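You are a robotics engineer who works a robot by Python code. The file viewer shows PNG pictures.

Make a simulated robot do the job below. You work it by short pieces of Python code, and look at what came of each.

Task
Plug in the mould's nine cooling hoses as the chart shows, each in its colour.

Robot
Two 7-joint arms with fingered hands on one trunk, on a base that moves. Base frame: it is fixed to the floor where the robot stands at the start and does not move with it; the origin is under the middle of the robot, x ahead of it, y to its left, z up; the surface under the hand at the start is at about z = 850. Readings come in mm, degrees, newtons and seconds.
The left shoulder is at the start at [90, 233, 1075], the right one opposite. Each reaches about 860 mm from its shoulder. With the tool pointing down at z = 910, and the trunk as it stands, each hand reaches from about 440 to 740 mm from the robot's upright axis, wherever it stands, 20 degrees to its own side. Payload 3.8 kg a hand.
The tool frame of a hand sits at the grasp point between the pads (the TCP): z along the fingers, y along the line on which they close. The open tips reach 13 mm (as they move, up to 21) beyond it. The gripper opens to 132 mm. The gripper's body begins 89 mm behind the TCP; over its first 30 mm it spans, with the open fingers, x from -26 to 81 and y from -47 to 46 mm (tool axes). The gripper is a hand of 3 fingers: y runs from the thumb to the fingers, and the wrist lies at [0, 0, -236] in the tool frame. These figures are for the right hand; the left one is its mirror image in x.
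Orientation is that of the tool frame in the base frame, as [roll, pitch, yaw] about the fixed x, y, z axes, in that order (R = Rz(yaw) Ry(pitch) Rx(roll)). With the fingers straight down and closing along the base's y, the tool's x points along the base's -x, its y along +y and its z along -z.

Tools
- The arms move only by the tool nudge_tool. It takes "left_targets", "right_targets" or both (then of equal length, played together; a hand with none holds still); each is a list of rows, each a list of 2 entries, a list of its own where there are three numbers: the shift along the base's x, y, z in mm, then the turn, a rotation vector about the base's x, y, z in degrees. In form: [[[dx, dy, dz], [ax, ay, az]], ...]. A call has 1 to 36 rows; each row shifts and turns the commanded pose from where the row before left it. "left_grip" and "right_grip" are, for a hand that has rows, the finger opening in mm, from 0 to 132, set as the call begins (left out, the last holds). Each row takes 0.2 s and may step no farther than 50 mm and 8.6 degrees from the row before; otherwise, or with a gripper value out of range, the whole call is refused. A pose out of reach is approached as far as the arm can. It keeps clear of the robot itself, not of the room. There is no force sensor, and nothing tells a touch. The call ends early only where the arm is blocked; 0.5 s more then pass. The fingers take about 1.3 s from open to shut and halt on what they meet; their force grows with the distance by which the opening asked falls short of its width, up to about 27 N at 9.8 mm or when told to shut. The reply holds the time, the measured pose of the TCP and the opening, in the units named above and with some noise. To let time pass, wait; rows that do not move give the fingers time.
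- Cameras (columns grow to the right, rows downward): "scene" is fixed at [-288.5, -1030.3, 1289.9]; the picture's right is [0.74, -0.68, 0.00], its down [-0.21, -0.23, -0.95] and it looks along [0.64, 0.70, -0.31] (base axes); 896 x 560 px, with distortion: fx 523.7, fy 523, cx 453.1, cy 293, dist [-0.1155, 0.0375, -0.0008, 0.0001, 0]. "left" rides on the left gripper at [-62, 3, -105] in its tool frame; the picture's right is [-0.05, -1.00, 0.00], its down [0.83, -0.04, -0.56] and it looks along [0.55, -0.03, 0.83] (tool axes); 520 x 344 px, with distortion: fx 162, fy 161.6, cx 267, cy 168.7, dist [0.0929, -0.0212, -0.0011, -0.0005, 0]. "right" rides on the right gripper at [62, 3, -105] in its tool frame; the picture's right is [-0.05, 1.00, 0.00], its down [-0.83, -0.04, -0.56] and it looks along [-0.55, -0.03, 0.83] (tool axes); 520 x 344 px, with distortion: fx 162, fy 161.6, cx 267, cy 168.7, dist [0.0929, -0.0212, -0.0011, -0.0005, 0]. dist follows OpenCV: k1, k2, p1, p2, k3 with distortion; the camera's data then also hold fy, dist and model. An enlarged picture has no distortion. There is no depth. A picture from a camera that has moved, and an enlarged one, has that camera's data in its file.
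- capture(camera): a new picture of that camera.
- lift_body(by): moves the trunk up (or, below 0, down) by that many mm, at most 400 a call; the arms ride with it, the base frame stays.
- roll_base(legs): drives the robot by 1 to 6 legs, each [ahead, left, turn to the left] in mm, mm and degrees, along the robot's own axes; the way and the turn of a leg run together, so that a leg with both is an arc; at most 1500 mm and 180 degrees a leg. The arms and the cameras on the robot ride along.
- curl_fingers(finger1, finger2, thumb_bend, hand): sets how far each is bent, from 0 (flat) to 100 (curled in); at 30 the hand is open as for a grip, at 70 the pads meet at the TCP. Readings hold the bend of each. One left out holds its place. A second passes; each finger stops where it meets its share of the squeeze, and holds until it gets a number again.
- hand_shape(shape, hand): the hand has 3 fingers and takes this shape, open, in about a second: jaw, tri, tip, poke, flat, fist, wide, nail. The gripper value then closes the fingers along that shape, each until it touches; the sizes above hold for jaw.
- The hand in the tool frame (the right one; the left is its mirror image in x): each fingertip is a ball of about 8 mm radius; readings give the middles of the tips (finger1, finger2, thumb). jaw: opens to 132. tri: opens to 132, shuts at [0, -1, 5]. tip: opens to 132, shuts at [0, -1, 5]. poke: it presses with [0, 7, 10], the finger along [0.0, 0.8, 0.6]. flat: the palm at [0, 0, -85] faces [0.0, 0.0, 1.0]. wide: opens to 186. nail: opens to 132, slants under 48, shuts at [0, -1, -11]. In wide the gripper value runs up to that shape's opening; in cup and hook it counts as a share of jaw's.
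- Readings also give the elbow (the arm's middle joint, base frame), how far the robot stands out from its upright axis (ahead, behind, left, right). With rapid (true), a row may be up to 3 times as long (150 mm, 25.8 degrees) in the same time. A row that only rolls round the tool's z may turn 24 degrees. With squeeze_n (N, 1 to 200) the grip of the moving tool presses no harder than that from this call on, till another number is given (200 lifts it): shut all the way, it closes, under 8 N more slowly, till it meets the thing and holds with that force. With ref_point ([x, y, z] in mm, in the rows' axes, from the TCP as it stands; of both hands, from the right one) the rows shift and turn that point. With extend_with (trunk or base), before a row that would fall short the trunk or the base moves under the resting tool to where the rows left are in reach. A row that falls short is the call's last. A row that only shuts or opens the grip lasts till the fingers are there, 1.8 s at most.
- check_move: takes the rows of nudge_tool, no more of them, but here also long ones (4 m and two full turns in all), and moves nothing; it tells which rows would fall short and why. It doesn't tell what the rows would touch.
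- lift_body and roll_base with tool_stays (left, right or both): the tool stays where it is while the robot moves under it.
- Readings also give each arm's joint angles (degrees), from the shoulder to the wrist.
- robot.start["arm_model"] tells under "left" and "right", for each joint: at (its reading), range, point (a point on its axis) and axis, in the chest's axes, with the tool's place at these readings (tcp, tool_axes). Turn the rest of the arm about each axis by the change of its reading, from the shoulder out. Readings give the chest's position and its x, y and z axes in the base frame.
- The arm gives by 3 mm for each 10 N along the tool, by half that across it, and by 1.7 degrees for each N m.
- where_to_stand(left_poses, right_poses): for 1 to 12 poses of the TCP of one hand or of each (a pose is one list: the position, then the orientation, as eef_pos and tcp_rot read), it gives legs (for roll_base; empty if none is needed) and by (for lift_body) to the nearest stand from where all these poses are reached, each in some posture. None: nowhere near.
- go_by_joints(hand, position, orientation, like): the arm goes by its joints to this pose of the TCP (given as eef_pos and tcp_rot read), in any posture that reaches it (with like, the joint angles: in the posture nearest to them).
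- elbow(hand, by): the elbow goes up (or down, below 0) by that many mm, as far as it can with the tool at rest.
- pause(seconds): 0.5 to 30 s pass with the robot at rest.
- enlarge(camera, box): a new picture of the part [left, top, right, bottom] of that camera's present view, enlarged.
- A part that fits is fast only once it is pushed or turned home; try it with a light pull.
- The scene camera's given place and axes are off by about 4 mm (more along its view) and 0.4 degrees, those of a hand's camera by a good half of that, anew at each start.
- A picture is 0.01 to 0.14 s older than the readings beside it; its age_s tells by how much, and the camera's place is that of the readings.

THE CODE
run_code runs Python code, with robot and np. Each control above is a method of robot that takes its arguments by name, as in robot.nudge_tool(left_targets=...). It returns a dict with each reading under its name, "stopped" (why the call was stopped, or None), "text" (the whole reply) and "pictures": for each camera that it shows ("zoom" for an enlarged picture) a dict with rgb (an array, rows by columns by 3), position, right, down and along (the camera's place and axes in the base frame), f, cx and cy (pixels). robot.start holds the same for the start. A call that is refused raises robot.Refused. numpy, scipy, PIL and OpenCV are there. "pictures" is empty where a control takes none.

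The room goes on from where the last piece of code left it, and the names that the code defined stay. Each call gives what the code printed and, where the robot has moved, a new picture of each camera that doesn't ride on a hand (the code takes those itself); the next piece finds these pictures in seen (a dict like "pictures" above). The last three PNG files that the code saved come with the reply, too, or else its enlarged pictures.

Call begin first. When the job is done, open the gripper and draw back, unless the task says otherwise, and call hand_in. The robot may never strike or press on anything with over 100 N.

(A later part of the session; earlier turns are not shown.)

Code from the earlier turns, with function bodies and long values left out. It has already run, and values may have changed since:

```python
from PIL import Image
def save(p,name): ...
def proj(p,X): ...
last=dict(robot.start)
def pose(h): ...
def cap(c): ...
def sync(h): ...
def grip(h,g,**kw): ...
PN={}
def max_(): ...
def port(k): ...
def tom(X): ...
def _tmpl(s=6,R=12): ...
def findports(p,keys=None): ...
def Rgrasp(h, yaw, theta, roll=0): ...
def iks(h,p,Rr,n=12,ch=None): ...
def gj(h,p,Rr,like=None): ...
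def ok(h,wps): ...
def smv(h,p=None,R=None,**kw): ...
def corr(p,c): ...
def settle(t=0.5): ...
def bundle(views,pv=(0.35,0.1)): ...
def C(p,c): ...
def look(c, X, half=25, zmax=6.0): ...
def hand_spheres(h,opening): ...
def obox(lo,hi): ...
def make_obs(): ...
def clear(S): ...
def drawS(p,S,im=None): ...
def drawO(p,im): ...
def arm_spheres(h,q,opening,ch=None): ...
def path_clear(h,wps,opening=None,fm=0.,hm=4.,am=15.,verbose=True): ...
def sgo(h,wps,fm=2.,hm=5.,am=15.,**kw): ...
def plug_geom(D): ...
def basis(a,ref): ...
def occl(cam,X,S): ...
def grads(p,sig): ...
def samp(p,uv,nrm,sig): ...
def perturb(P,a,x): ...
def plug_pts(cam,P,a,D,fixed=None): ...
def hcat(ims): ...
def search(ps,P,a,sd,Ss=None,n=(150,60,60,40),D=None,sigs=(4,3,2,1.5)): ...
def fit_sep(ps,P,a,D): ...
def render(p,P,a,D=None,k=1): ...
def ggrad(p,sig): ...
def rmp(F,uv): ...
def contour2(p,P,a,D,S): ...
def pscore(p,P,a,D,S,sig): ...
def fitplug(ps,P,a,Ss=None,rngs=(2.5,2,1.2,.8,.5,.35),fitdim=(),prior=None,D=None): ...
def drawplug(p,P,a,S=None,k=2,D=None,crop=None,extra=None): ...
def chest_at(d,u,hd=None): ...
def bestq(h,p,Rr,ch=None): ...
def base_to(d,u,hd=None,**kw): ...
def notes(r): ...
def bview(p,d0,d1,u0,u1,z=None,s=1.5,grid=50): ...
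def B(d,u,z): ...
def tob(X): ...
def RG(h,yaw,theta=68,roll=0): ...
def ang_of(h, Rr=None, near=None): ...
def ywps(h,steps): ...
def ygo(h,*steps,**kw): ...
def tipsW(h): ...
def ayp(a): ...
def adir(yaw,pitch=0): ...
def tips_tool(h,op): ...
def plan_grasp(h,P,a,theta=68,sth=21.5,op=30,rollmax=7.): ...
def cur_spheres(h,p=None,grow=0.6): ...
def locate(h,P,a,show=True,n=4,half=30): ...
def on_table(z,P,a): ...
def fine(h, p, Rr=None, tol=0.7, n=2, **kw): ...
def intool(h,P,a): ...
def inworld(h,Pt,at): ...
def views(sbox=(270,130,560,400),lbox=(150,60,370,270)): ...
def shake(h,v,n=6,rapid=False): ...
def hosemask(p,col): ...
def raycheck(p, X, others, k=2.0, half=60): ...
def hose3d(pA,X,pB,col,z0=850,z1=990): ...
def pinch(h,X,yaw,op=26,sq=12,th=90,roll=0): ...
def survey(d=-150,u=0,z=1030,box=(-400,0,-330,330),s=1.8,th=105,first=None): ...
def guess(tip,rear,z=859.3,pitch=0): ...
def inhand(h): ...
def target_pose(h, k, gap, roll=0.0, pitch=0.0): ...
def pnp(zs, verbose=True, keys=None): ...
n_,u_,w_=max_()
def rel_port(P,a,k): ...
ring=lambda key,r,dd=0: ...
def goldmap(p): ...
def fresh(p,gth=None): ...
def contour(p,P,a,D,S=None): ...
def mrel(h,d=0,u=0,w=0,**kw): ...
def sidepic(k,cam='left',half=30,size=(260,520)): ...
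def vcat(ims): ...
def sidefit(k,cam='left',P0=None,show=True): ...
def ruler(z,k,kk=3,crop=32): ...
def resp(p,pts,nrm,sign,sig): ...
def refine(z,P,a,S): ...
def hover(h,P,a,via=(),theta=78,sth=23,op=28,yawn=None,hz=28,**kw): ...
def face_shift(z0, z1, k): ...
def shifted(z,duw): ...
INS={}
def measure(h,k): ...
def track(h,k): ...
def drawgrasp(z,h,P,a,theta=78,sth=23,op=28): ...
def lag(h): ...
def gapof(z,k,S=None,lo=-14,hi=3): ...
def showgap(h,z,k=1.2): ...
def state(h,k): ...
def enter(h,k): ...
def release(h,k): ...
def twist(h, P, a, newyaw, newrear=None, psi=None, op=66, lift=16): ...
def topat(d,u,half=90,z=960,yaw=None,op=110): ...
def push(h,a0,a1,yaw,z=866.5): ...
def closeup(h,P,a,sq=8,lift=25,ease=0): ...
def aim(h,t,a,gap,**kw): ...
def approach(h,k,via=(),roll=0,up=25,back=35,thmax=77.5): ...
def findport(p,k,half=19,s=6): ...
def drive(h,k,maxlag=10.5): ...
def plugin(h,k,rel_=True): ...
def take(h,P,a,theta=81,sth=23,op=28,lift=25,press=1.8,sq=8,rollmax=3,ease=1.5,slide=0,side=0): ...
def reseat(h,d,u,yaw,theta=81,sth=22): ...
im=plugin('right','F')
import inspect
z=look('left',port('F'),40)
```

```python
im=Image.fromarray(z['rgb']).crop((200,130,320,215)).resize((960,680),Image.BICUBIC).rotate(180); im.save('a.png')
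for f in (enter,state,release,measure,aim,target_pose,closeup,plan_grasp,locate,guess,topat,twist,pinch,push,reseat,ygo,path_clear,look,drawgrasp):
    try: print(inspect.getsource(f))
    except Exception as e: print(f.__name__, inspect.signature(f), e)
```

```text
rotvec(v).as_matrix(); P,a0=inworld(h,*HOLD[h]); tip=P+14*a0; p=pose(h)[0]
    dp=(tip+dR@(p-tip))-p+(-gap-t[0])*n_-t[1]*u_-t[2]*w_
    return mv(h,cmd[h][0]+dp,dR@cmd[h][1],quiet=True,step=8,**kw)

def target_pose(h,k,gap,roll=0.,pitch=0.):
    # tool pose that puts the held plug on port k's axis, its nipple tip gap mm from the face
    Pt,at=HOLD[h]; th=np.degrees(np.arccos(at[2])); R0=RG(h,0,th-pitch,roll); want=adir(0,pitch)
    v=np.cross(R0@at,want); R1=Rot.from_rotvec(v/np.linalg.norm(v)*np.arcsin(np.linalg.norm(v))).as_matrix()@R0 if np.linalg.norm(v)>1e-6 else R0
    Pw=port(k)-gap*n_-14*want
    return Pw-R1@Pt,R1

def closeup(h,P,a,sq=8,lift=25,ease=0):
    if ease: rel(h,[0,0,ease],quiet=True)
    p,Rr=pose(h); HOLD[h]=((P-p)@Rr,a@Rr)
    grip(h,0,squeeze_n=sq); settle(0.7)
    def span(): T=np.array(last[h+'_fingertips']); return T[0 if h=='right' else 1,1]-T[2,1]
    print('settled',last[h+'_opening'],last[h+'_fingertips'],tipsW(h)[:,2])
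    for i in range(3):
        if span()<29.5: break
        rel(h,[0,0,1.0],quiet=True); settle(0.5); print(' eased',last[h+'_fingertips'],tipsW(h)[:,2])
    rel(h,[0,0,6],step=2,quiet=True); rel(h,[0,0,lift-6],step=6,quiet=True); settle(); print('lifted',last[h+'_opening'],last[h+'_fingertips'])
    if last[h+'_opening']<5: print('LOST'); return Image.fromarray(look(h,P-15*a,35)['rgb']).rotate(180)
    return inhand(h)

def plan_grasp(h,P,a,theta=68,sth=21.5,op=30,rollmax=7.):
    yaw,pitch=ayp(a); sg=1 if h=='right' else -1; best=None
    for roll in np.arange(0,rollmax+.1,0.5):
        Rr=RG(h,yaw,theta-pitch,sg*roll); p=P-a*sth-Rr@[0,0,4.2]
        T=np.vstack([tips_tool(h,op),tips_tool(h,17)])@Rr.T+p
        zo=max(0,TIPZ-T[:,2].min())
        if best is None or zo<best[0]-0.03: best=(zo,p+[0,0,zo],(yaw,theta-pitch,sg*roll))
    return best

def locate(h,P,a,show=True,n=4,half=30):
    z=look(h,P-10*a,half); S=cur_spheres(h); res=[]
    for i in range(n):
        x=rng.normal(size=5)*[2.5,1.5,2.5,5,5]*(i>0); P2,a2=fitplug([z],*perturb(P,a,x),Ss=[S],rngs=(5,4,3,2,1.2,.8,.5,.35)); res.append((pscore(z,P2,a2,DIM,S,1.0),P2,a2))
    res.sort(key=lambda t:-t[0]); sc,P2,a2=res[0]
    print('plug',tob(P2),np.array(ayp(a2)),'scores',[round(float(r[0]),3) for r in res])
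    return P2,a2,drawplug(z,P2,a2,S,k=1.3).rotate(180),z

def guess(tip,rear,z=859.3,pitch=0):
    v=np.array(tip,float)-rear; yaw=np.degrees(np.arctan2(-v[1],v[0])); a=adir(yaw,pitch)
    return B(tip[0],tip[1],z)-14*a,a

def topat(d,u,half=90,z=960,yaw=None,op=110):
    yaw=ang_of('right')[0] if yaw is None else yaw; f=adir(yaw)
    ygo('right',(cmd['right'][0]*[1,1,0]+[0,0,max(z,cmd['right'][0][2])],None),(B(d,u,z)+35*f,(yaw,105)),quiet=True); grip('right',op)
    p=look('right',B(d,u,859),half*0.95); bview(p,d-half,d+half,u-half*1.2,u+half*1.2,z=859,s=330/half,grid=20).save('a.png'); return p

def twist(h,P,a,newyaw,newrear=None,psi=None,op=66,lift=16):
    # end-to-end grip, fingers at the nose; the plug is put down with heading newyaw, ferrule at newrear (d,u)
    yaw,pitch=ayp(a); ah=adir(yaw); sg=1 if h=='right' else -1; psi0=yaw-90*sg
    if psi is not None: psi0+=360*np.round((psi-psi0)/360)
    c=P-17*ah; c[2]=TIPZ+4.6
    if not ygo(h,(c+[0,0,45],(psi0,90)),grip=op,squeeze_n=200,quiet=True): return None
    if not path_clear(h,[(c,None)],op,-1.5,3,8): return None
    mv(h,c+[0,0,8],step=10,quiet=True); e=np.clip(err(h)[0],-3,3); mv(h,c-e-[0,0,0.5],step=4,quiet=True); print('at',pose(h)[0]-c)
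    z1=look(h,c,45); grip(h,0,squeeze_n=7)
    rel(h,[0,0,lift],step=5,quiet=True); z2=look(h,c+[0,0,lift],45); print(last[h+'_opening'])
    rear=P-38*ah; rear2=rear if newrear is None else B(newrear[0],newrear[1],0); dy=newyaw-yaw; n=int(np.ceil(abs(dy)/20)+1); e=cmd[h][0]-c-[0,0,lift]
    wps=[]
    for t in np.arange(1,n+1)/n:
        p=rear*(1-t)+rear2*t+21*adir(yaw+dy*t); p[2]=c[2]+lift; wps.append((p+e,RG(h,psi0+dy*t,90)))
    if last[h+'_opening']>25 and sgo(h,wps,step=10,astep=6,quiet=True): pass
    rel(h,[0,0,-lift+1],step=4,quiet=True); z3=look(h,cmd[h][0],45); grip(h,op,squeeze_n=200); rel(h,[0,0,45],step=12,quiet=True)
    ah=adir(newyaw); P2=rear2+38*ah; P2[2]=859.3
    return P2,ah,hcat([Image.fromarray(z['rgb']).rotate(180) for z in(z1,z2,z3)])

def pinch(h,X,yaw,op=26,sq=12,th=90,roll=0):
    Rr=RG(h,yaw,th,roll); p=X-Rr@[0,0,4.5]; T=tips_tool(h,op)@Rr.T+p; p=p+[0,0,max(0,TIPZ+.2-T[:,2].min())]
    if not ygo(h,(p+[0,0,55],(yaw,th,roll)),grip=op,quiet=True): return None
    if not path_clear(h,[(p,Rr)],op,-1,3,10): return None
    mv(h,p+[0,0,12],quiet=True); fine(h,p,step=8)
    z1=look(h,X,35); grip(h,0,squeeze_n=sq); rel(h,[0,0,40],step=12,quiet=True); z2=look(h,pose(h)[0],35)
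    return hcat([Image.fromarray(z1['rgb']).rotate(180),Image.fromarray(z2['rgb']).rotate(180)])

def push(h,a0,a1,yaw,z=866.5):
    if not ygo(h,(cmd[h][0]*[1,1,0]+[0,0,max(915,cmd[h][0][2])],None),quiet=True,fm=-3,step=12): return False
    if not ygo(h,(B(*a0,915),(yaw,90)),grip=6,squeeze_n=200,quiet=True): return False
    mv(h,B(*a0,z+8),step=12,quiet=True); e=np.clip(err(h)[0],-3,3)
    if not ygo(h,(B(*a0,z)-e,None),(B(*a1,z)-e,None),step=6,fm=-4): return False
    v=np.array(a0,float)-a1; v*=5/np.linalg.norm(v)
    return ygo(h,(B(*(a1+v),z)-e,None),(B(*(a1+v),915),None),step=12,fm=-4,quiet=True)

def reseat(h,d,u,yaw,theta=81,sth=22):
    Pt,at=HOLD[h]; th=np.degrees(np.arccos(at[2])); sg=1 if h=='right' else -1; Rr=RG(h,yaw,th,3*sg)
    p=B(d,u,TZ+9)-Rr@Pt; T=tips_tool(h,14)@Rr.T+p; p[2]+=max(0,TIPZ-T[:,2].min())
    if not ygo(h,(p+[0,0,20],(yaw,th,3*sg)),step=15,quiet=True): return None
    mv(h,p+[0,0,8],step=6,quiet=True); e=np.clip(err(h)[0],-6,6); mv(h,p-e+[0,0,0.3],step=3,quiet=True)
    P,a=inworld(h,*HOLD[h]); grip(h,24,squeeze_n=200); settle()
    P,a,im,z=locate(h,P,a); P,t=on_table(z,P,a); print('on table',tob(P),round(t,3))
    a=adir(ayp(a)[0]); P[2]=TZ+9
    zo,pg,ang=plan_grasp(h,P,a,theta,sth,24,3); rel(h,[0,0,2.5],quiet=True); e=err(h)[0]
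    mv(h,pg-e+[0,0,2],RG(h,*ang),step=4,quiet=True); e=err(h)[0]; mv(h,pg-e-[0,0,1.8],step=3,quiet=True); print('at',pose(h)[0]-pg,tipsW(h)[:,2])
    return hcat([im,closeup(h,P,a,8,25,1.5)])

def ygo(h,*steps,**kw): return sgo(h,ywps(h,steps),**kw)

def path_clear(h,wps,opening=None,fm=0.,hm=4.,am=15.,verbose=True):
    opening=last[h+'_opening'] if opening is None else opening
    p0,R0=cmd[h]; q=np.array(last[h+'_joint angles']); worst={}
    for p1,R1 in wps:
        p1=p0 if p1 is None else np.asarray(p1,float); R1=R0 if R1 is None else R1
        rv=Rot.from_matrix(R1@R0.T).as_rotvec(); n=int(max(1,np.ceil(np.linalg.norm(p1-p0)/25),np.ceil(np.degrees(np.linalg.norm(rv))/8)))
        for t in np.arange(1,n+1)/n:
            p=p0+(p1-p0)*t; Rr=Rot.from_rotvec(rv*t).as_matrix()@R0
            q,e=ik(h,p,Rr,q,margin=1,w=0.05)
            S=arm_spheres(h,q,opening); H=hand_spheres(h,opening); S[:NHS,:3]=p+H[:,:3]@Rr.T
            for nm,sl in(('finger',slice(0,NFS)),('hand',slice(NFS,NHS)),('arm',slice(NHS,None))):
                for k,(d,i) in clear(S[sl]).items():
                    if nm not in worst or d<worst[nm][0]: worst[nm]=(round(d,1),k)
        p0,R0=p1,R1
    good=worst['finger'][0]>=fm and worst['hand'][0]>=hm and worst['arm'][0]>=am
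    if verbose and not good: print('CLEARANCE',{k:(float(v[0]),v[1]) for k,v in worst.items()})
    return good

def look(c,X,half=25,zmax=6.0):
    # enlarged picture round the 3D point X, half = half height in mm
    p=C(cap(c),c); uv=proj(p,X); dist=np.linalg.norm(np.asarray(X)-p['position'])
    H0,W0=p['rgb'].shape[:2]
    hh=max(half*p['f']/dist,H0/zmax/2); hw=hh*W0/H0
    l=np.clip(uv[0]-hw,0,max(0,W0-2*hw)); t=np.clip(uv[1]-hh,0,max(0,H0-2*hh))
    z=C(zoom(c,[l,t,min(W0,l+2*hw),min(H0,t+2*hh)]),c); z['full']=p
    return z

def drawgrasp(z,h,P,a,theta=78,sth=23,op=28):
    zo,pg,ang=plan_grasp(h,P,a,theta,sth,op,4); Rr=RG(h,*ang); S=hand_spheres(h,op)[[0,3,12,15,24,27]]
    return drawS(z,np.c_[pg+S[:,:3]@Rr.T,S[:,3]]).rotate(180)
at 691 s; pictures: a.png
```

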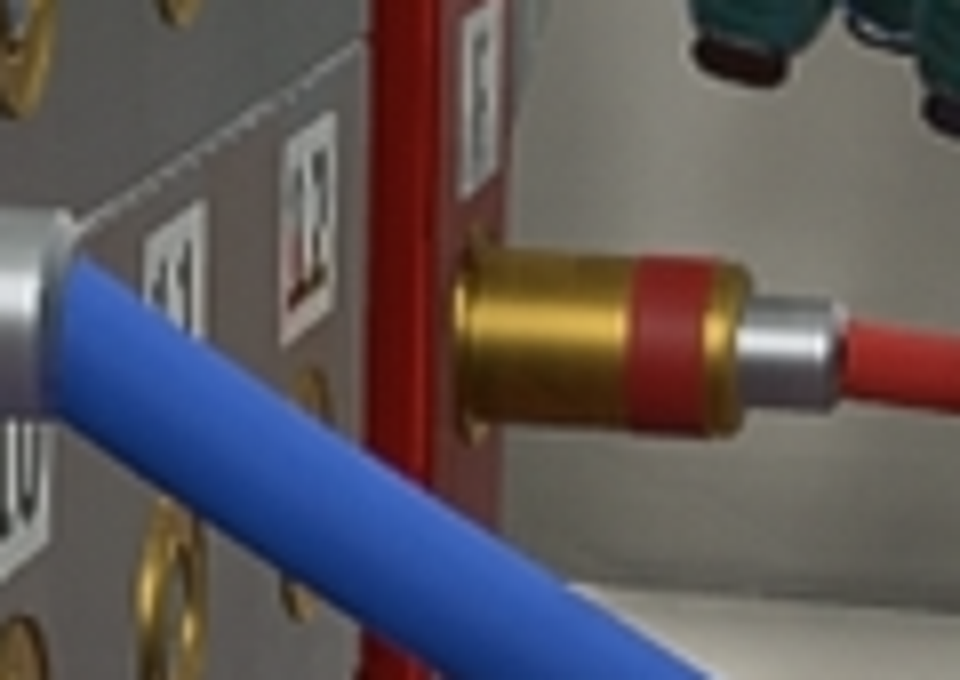

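```python
p=survey(-200,200,1030,box=(-420,0,-60,520),s=2.0,first=[(B(-110,185,1010),None)])
```

```text
right open 124.3 [[11.8, 70.8, 4.9], [-11.9, 69.2, 4.9], [0.1, -72.0, 3.6]]
at 694 s; pictures: scene, a.png
```

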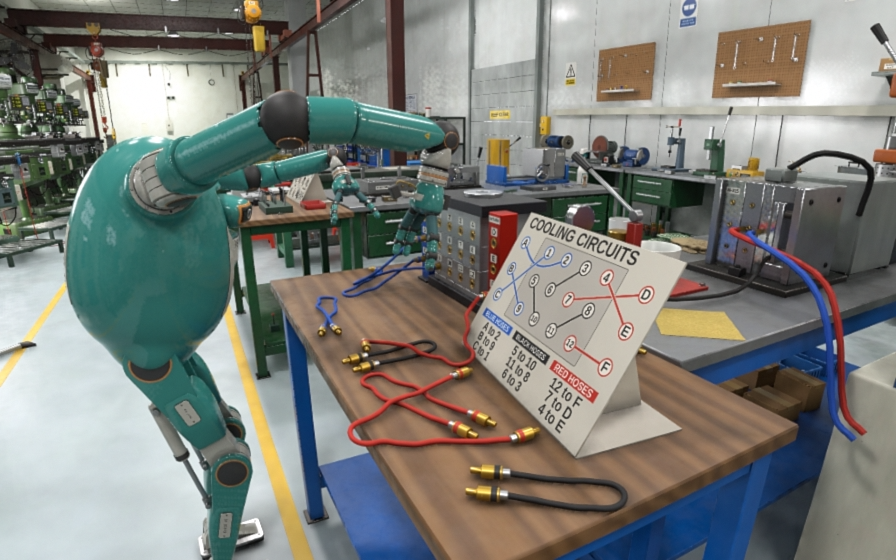

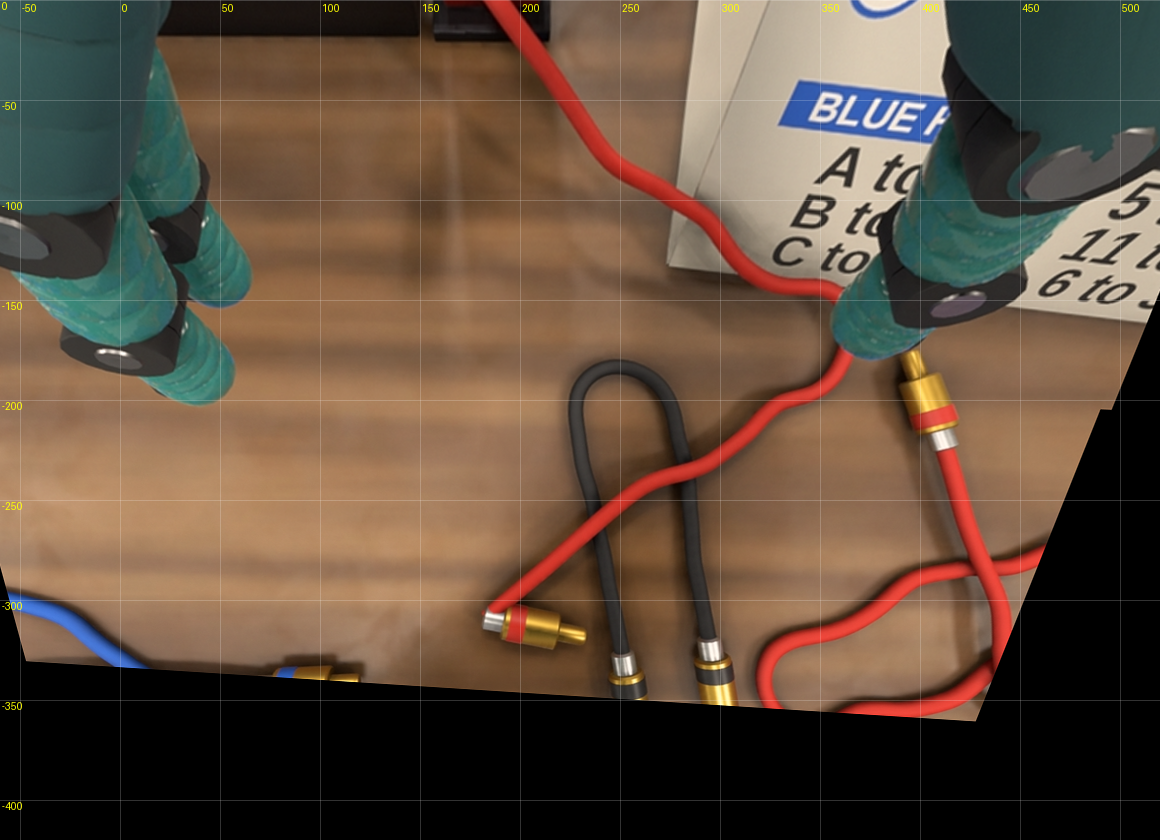

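```python
print([j['range'] for j in robot.start['arm_model']['right']['joints']] if 'joints' in robot.start['arm_model']['right'] else robot.start['arm_model']['right'])
p=topat(-300,200,half=90,yaw=-40)
print(last['right_joint angles'])
```

```text
{'at': [44.51, 146.45, 18.03, 89.63, -29.57, 115.03, 118.38], 'range': [[-66.0, 170.0], [-23.0, 147.0], [-147.0, 147.0], [2.0, 144.0], [-164.0, 164.0], [-115.0, 115.0], [-172.0, 172.0]], 'point': [[20.0, -173.9, 0.0], [34.3, -241.2, 5.6], [-8.6, -299.8, 69.4], [-93.6, -423.8, 240.3], [-58.5, -400.8, 330.8], [44.1, -313.7, 481.8], [69.8, -313.7, 433.2]], 'axis': [[0.0, -0.9553, 0.2955], [-0.7132, -0.2072, -0.6697], [-0.4436, -0.6064, 0.66], [-0.7369, 0.6659, 0.1165], [0.5072, 0.4307, 0.7465], [-0.4204, 0.8798, -0.222], [0.4671, 0.0001, -0.8842]], 'slides': [False, False, False, False, False, False, False], 'tcp': [154.5, -313.6, 272.9], 'tool_axes': [[-0.8842, -0.0001, -0.4671], [-0.0001, 1.0, 0.0], [0.4671, 0.0001, -0.8842]]}
right open 108.0 [[12.0, 61.1, 5.6], [-12.2, 60.8, 6.7], [0.1, -62.5, 5.3]]
[104.5, 93.3, -112.9, 88.1, 120.8, -79.6, -45.0]
at 697 s; pictures: scene, a.png
```

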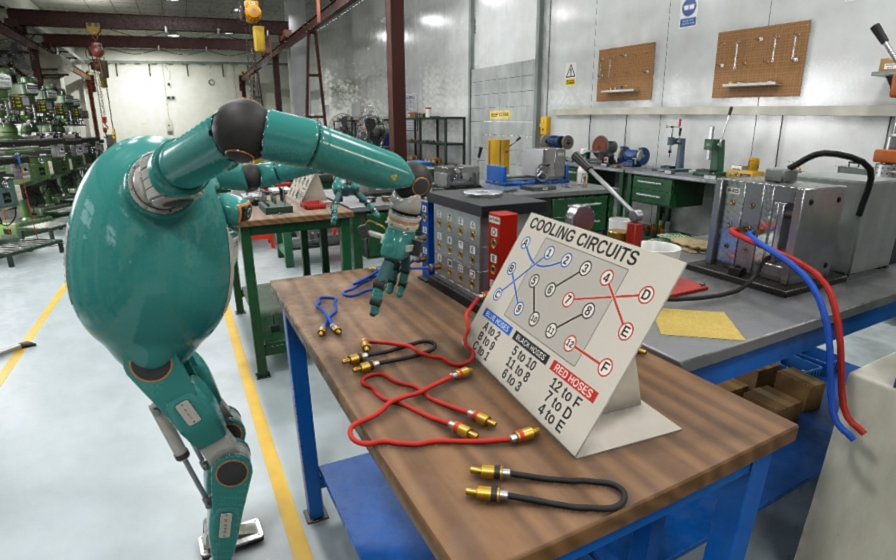

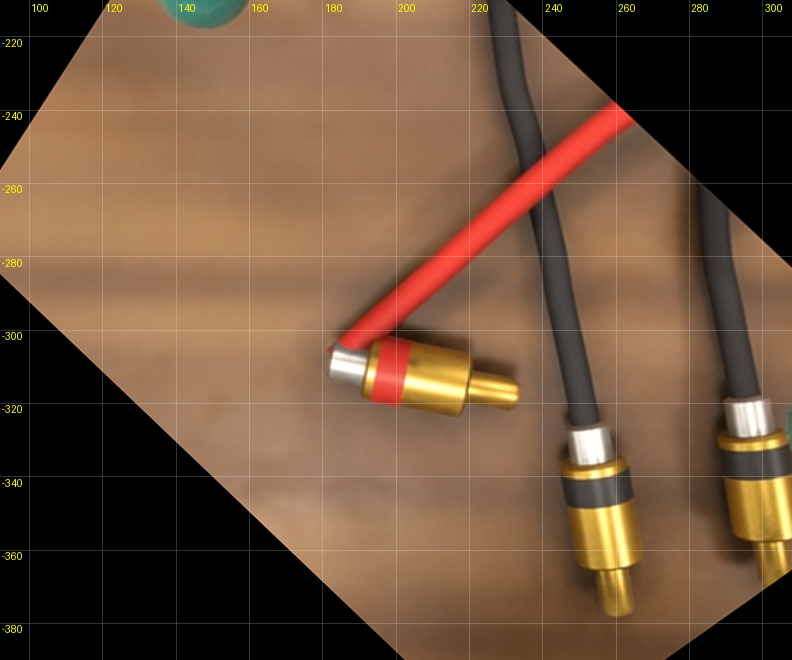

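```python
P,a=guess((-317,233.5),(-308.5,182))
P,a,im0,z=locate('right',P,a); P,t=on_table(z,P,a); print(tob(P),t,ayp(a))
r=twist('right',P,a,55,(-255,150),psi=-188,lift=95)
if r is not None:
    P,a,im=r; im.save('b.png'); p=topat(-240,140,half=90,yaw=0)
```

```text
plug [-315.   219.2  857.9] [-101.5    1.1] scores [0.238, 0.238, 0.237, 0.236]
[-314.9  219.2  859.7] -0.008454747400386394 (np.float64(-101.49281497982443), np.float64(1.12857612015716))
at [-0.3  0.7  3.4]
right open 34.8 [[12.4, 40.6, 3.5], [-11.5, 27.8, 6.0], [-0.6, -21.6, 5.6]]
34.0
right open 67.2 [[12.4, 40.2, 6.5], [-12.2, 41.6, 5.7], [-0.4, -41.8, 4.4]]
right open 109.0 [[11.7, 63.4, 4.9], [-12.4, 61.8, 5.0], [0.3, -63.9, 3.6]]
at 727 s; pictures: scene, b.png, a.png
```

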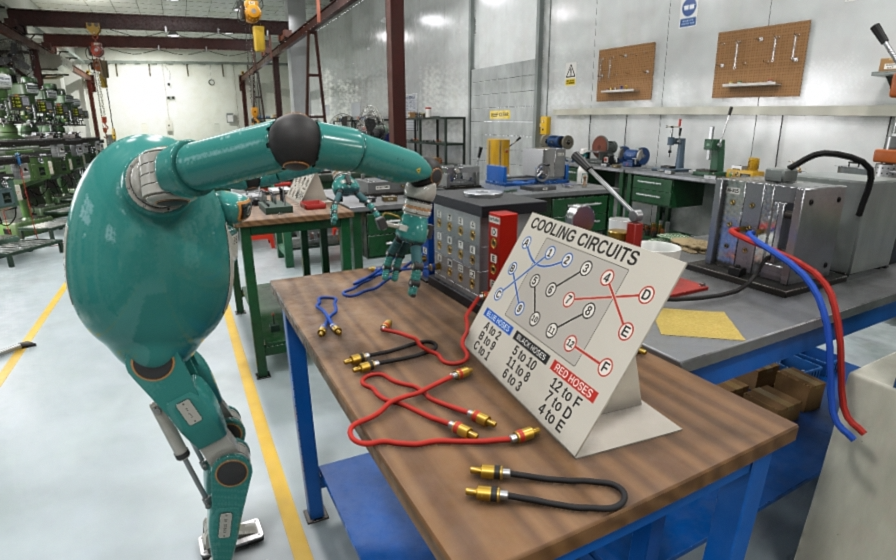

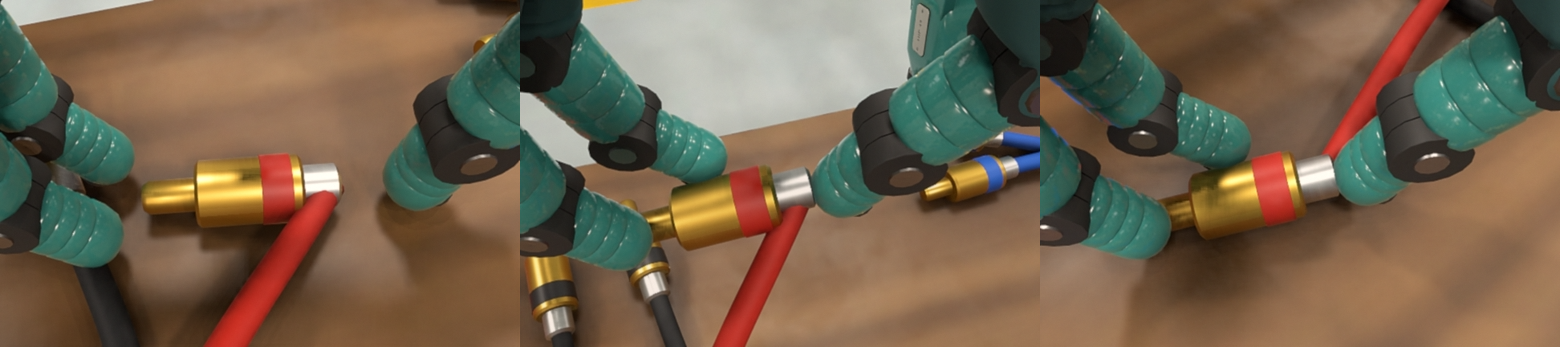

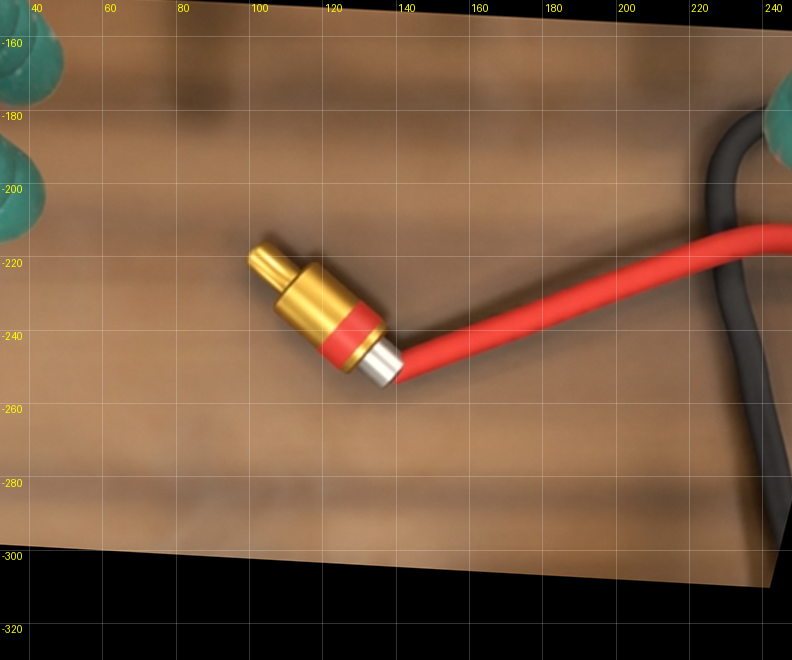

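```python
P,a=guess((-218,102),(-252.5,139.5))
P,a,im=hover('right',P,a,theta=81,hz=30)
im2=take('right',P,a,theta=81)
hcat([im,im2]).save('a.png')
```

```text
plug [-226.2  109.6  857.3] [48.5  1.1] scores [0.269, 0.269, 0.269, 0.269]
on table [-227.3  110.8  859.7] -0.0188 q [87.1, 91.2, -97.7, 106.9, 104.2, -56.8, -109.8]
standing [ 2.   2.8 -1.2]
zo 2.6 ang [48.5 81.   3. ] at [-1.9  0.6 -0.5] cmd [-2.  -2.8 -0.6] tips z [859.8 864.3 860.5]
plug [-226.5  109.6  857.5] [48.5  0.5] scores [0.273]
plug moved 0.5
right open 11.2 [[12.5, 14.1, 5.3], [-11.7, 14.7, 5.4], [-0.3, -13.7, 4.3]]
settled 11.2 [[12.5, 14.1, 5.3], [-11.7, 14.7, 5.4], [-0.3, -13.7, 4.3]] [861.5 865.4 863.1]
lifted 11.1 [[12.5, 14.1, 5.3], [-12.1, 13.5, 4.3], [-0.3, -13.7, 4.3]]
plug [-223.3  108.2  878.9] [44.8 -0. ] scores [0.243, 0.243, 0.242]
in hand P [-27.7  -2.8  15.4] theta 81.0 side -3.9 s [42.3 18.2 28. ] rad [14.5 17.3 14.4] lat [14.5 29.2 27.2]
at 738 s; pictures: scene
```

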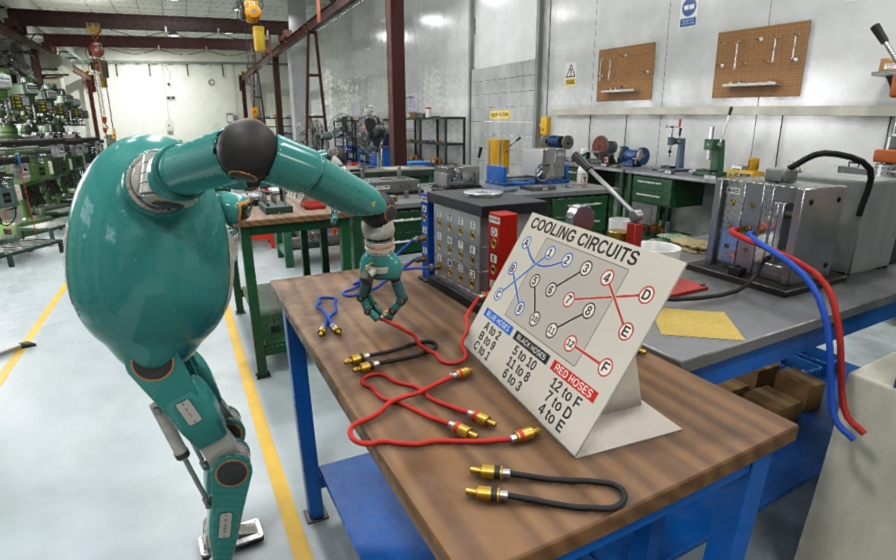

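```python
def sv(im,n='a.png'):
    if im is None: return
    if im.width>1900: im=im.resize((1900,int(im.height*1900/im.width)),Image.LANCZOS)
    im.save(n)
sv(im2)
```

```text
at 738 s; pictures: a.png
```

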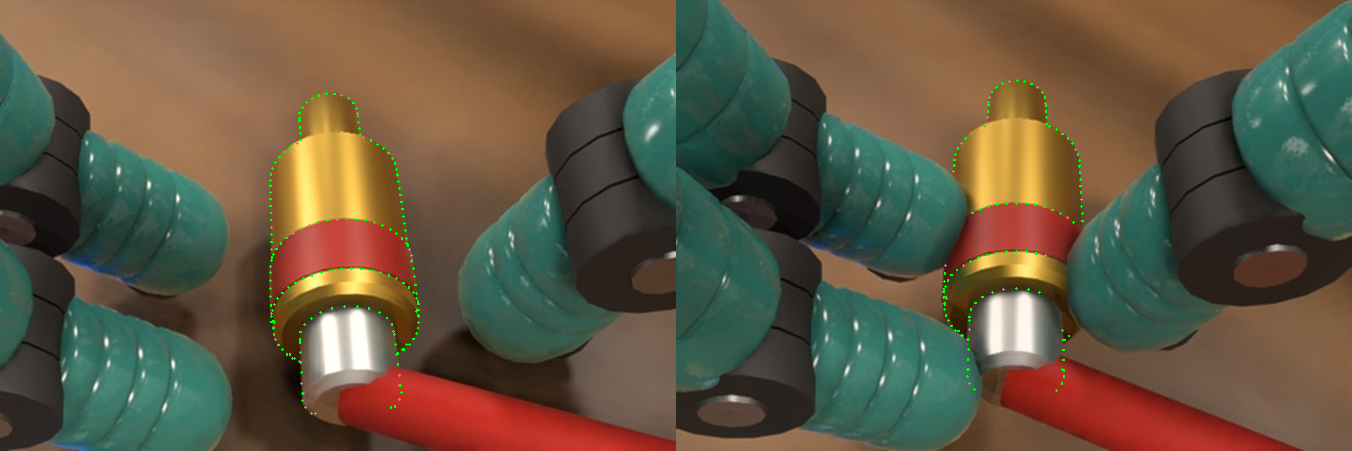

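```python
im=approach('right',12 if 12 in PN else '12',via=[(B(-200,110,935),(20,81))]); sv(im)
```

```text
q [93.7, 67.1, -95.3, 79.7, 97.3, -60.8, -62.8] 10.3 pitch 3.5
tip [-29.9  -4.1   0. ] ang [0.5 3. ] port off [-0.6 -0.5] score 0.251 theta 80.3 s [38.8 15.9 25.8]
tip [-21.6   0.6  -0.1] ang [-0.   2.9] port off [ 0.1 -1. ] score 0.236 theta 80.0 s [38.3 14.9 24.9]
at 743 s; pictures: scene, a.png
```

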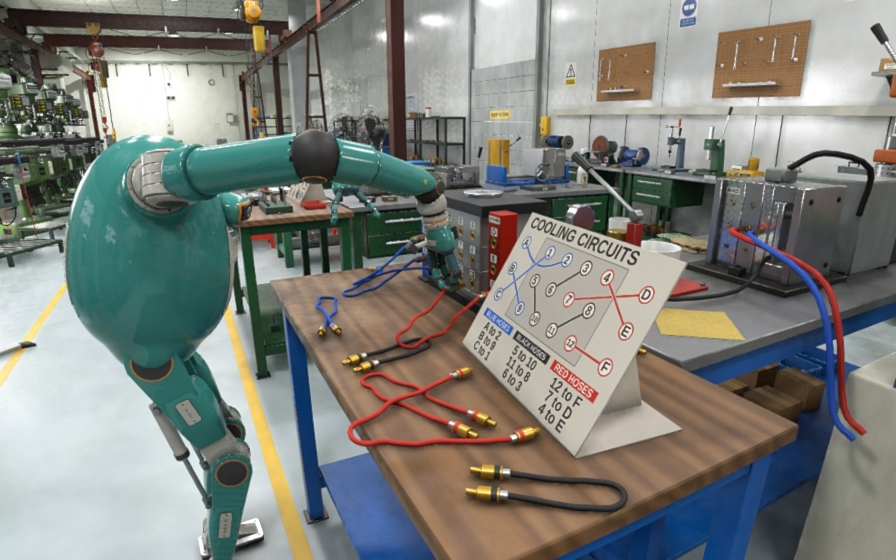

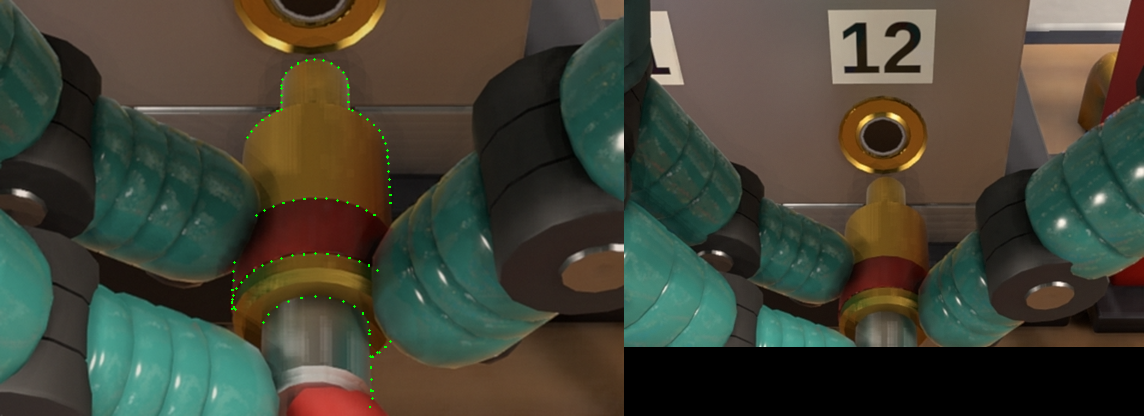

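```python
K=lambda k: k if k in PN else (str(k) if str(k) in PN else int(k))
print(list(PN))
im=plugin('right',K(12)); sv(im)
```

```text
['1', '2', '3', '4', '5', '6', '7', '8', '9', '10', '11', '12', 'A', 'B', 'C', 'D', 'E', 'F']
track tip [-3.2  0.5 -1.1] ang [0.  2.9] match 0.98
track tip [-2.9  0.4 -0.6] ang [0.  2.9] match 0.98
track tip [6.2 0.1 0.7] ang [0.1 3.3] match 0.96
  gap -6.0 tilt [1.8 5.5] 0.098 lag [ 0.9  0.5 -0.6] open 9.9
NOT ENTERED
at 747 s; pictures: scene, a.png
```

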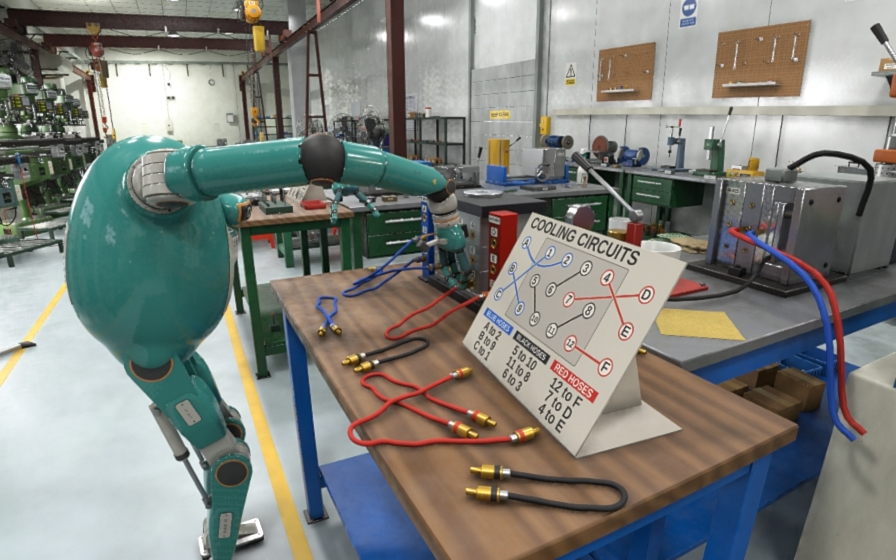

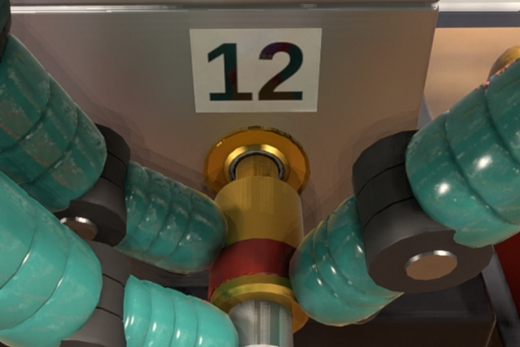

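```python
def drive(h,k,maxlag=10.5):
    grip(h,0,squeeze_n=200); g=INS['g']; up=np.radians(INS.get('pitch',0))*30
    for i,st in enumerate([max(3,-g-2),3,2,2,2,2,2,1.5]):
        mrel(h,st,0.3*np.clip(-INS['tilt'][0],-2,2),up/2*(i<2),step=3); gp=g
        t,g,s,l,z=state(h,k)
        if (g>-2.0 and l[0]>5.5 and t[0]>13 and i>0 and g-gp<1.0) or l[0]>maxlag or s<0.05: break
    INS['g']=g
    return g,showgap(h,z)
def sidecrop(k,cam='left',half=32,H=416):
    X=port(k)-18*n_; z=look(cam,X,half); uv=proj(z,X); r=half*z['f']/np.linalg.norm(X-z['position'])
    im=Image.fromarray(z['rgb']).crop((int(uv[0]-r*1.2),int(uv[1]-r),int(uv[0]+r*1.2),int(uv[1]+r))).resize((int(H*1.2),H),Image.BICUBIC)
    return im.rotate(180) if cam!='scene' else im
g,im=drive('right','12'); sv(hcat([im,sidecrop('12')]))
```

```text
right open 5.4 [[12.0, 4.3, 0.6], [-12.5, 5.7, 2.3], [-0.3, 1.1, -2.2]]
track tip [13.4 -1.7  1.2] ang [0.  3.4] match 0.84
  gap -6.9 tilt [ -1.1 -16.8] 0.037 lag [-1.   1.5 -0.1] open 0.0
at 749 s; pictures: scene, a.png
```

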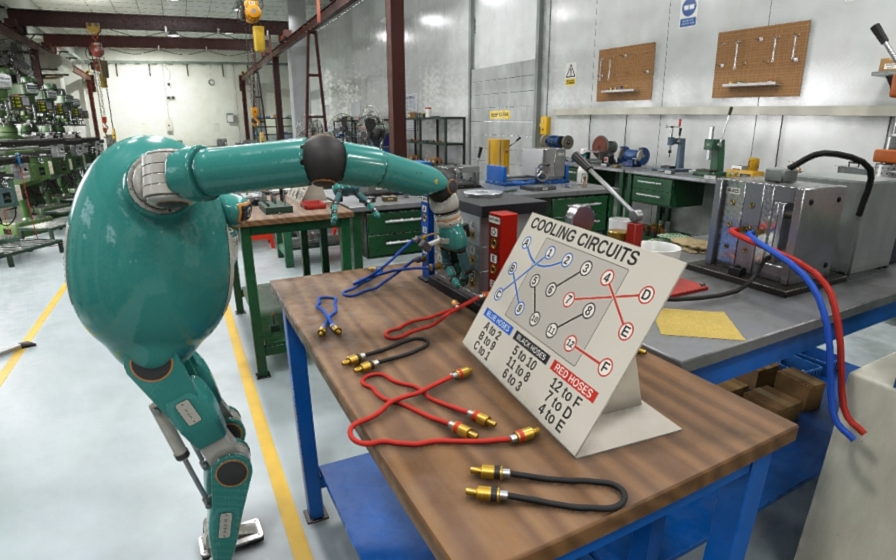

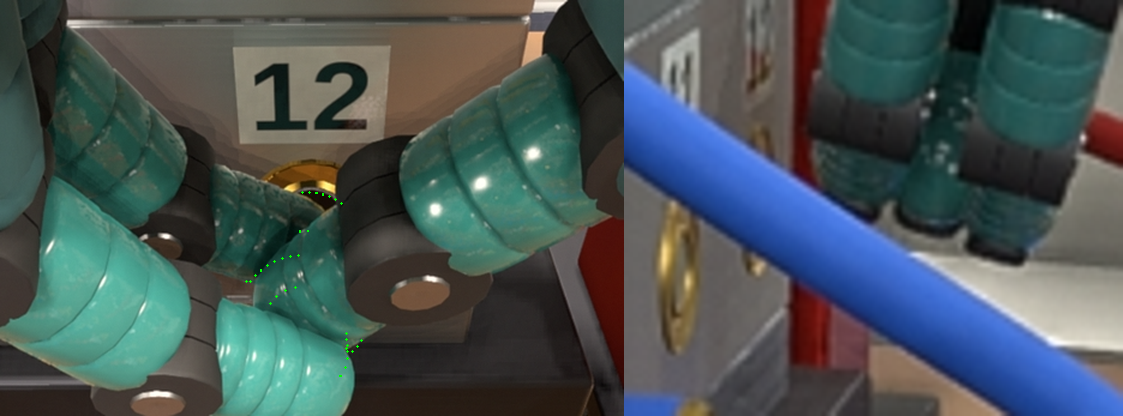

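```python
grip('right',30,squeeze_n=200); mrel('right',-25,0,35,step=12)
p=topat(-100,110,half=110,yaw=0,z=975)
```

```text
right open 29.6 [[12.7, 21.7, 5.8], [-12.4, 23.4, 5.4], [-0.4, -24.2, 4.2]]
CHK right hand would fall short: row 2 (row 2: the arm is stretched; short by 2.0 mm and 3.0 degrees; the last pose is in reach with the trunk moved by -50.0 mm; with extend_with the robot looks for a place from which the rows are in reach)
right open 109.2 [[12.0, 61.3, 6.0], [-11.5, 62.7, 5.4], [-0.5, -64.1, 4.6]]
at 753 s; pictures: scene, a.png
```

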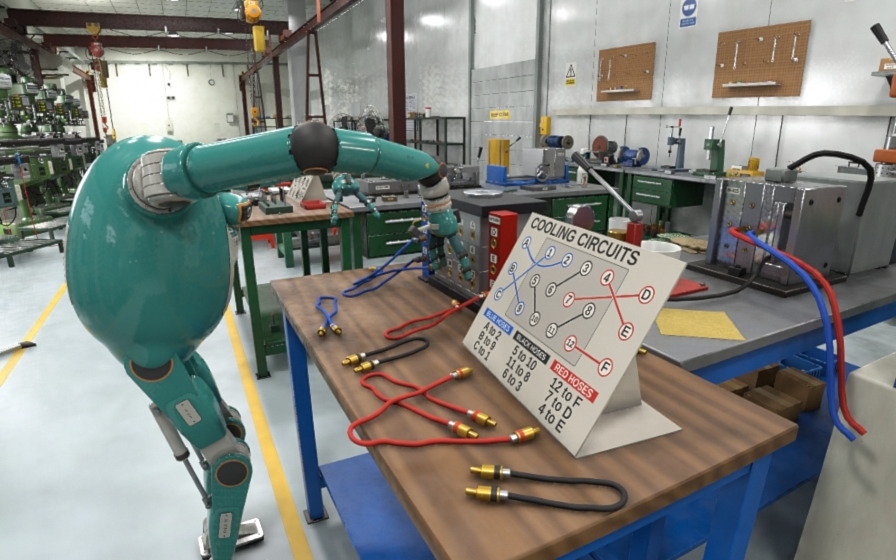

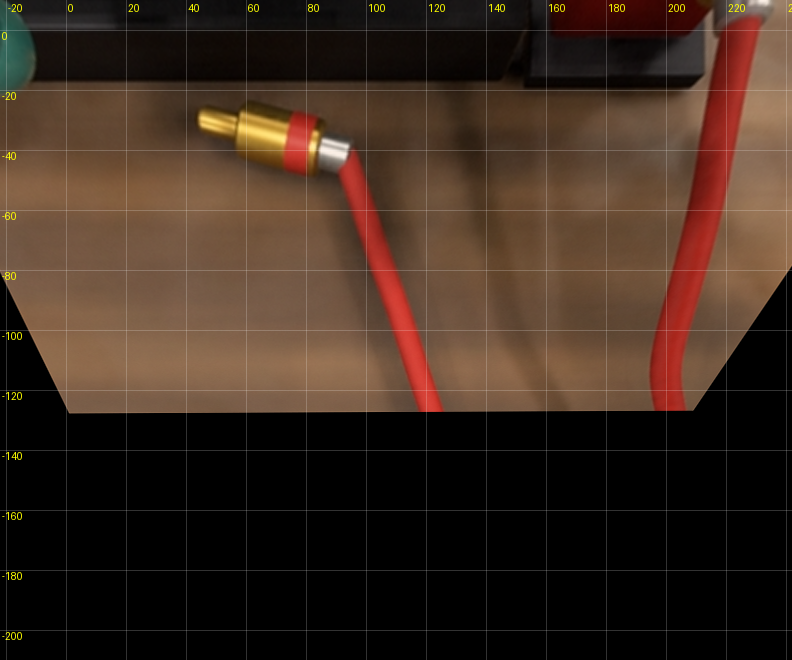

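```python
pA=C(cap('right'),'right')
ygo('right',(B(-170,60,1010),(0,95)),quiet=True)
ygo('left',(B(-130,-500,1030),None),quiet=True)
base_to(-650,-100)
print(tob(pose('left')[0]),tob(pose('right')[0]))
p=survey(-170,140,1010,box=(-400,0,-60,400),s=2.0)
```

```text
base [-651.9 -100. ] -14.4 [611.0, 280.0, 560.0, 530.0]
[-126.6 -358.7 1030.1] [-160.1  199.4 1010.1]
right open 124.9 [[11.7, 70.8, 5.8], [-12.2, 71.5, 5.2], [-0.3, -71.7, 3.3]]
at 758 s; pictures: scene, a.png
```

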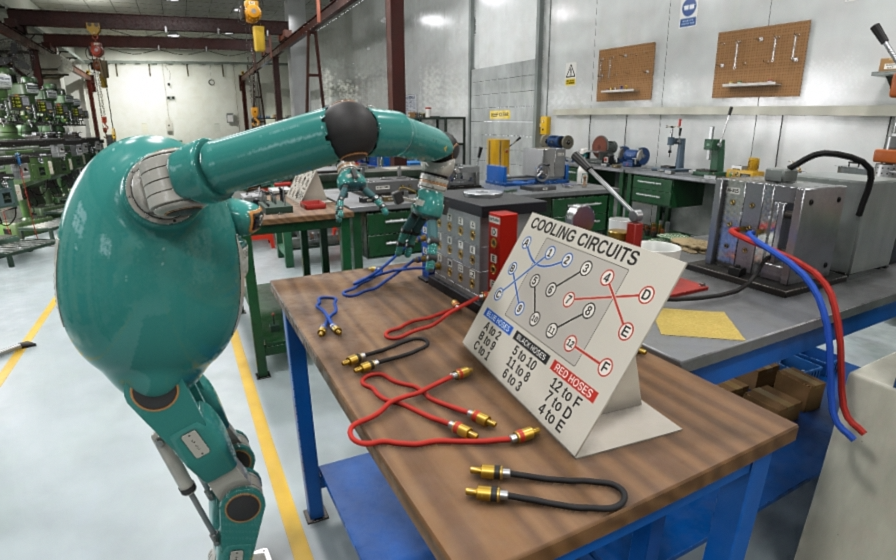

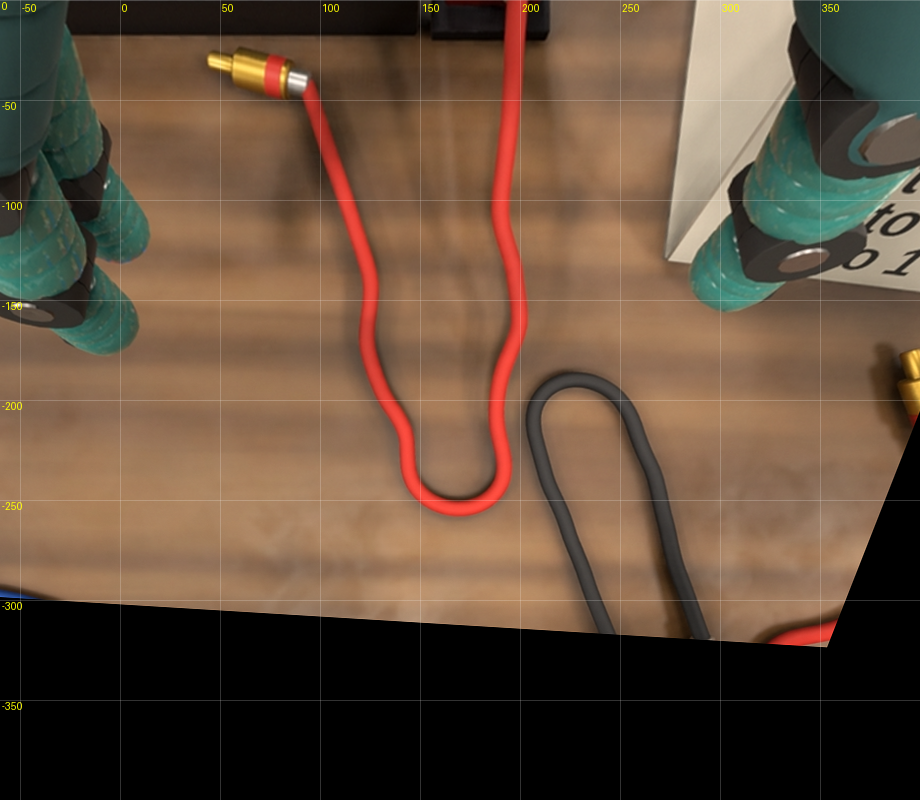

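```python
pS=look('scene',B(-100,112,860),120); pL=look('left',B(-100,112,860),60)
for X in (B(-75,103,859.3),B(-100,112,859.3),B(-130,123,859.3),B(-170,123,859.3)):
    print('--',tob(X)); hose3d(p,X,pS,'red'); hose3d(p,X,pL,'red')
sv(hcat([Image.fromarray(pS['rgb']),Image.fromarray(pL['rgb']).rotate(180)]))
```

```text
-- [-75.  103.  859.3]
cand [-73.8 102.7 856.8] width 13.5
cand [-74.  102.7 857.2] width 7.5
cand [-99.7 109.5 911.2] width 4.5
-- [-100.   112.   859.3]
cand [-100.2  112.   859.8] width 7.5
cand [-99.1 111.8 857. ] width 7.0
cand [-116.5  115.9  902.5] width 5.0
-- [-130.   123.   859.3]
cand [-130.2  123.   860. ] width 8.0
cand [-129.2  122.9  856.2] width 6.5
cand [-139.3  124.7  894.2] width 5.5
-- [-170.   123.   859.3]
cand [-169.9  123.   858.8] width 7.5
cand [-169.5  122.8  855.2] width 6.5
cand [-172.9  124.2  884.5] width 6.0
at 758 s; pictures: a.png
```

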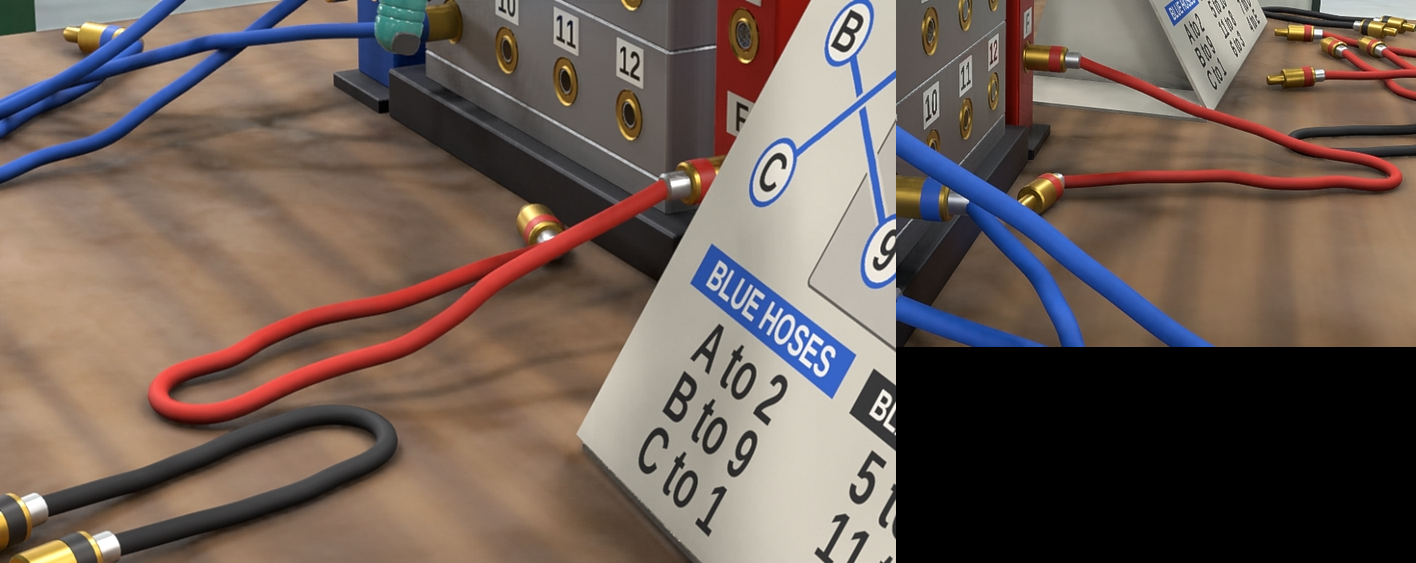

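```python
im=pinch('right',B(-100,112,858.3),19,op=26,sq=10)
print(last['right_opening'],last['right_fingertips'])
ygo('right',(B(-170,122,880),(42,90)),step=10,quiet=True)
z=look('right',B(-130,80,860),60); sv(hcat([im,Image.fromarray(z['rgb']).rotate(180)]))
```

```text
right open 0.0 [[11.7, 7.7, 7.1], [-11.9, 8.8, 6.9], [1.0, -14.1, 5.9]]
0.0 [[11.2, 8.6, 7.6], [-12.3, 10.1, 6.8], [0.5, -12.6, 4.8]]
at 768 s; pictures: scene, a.png
```

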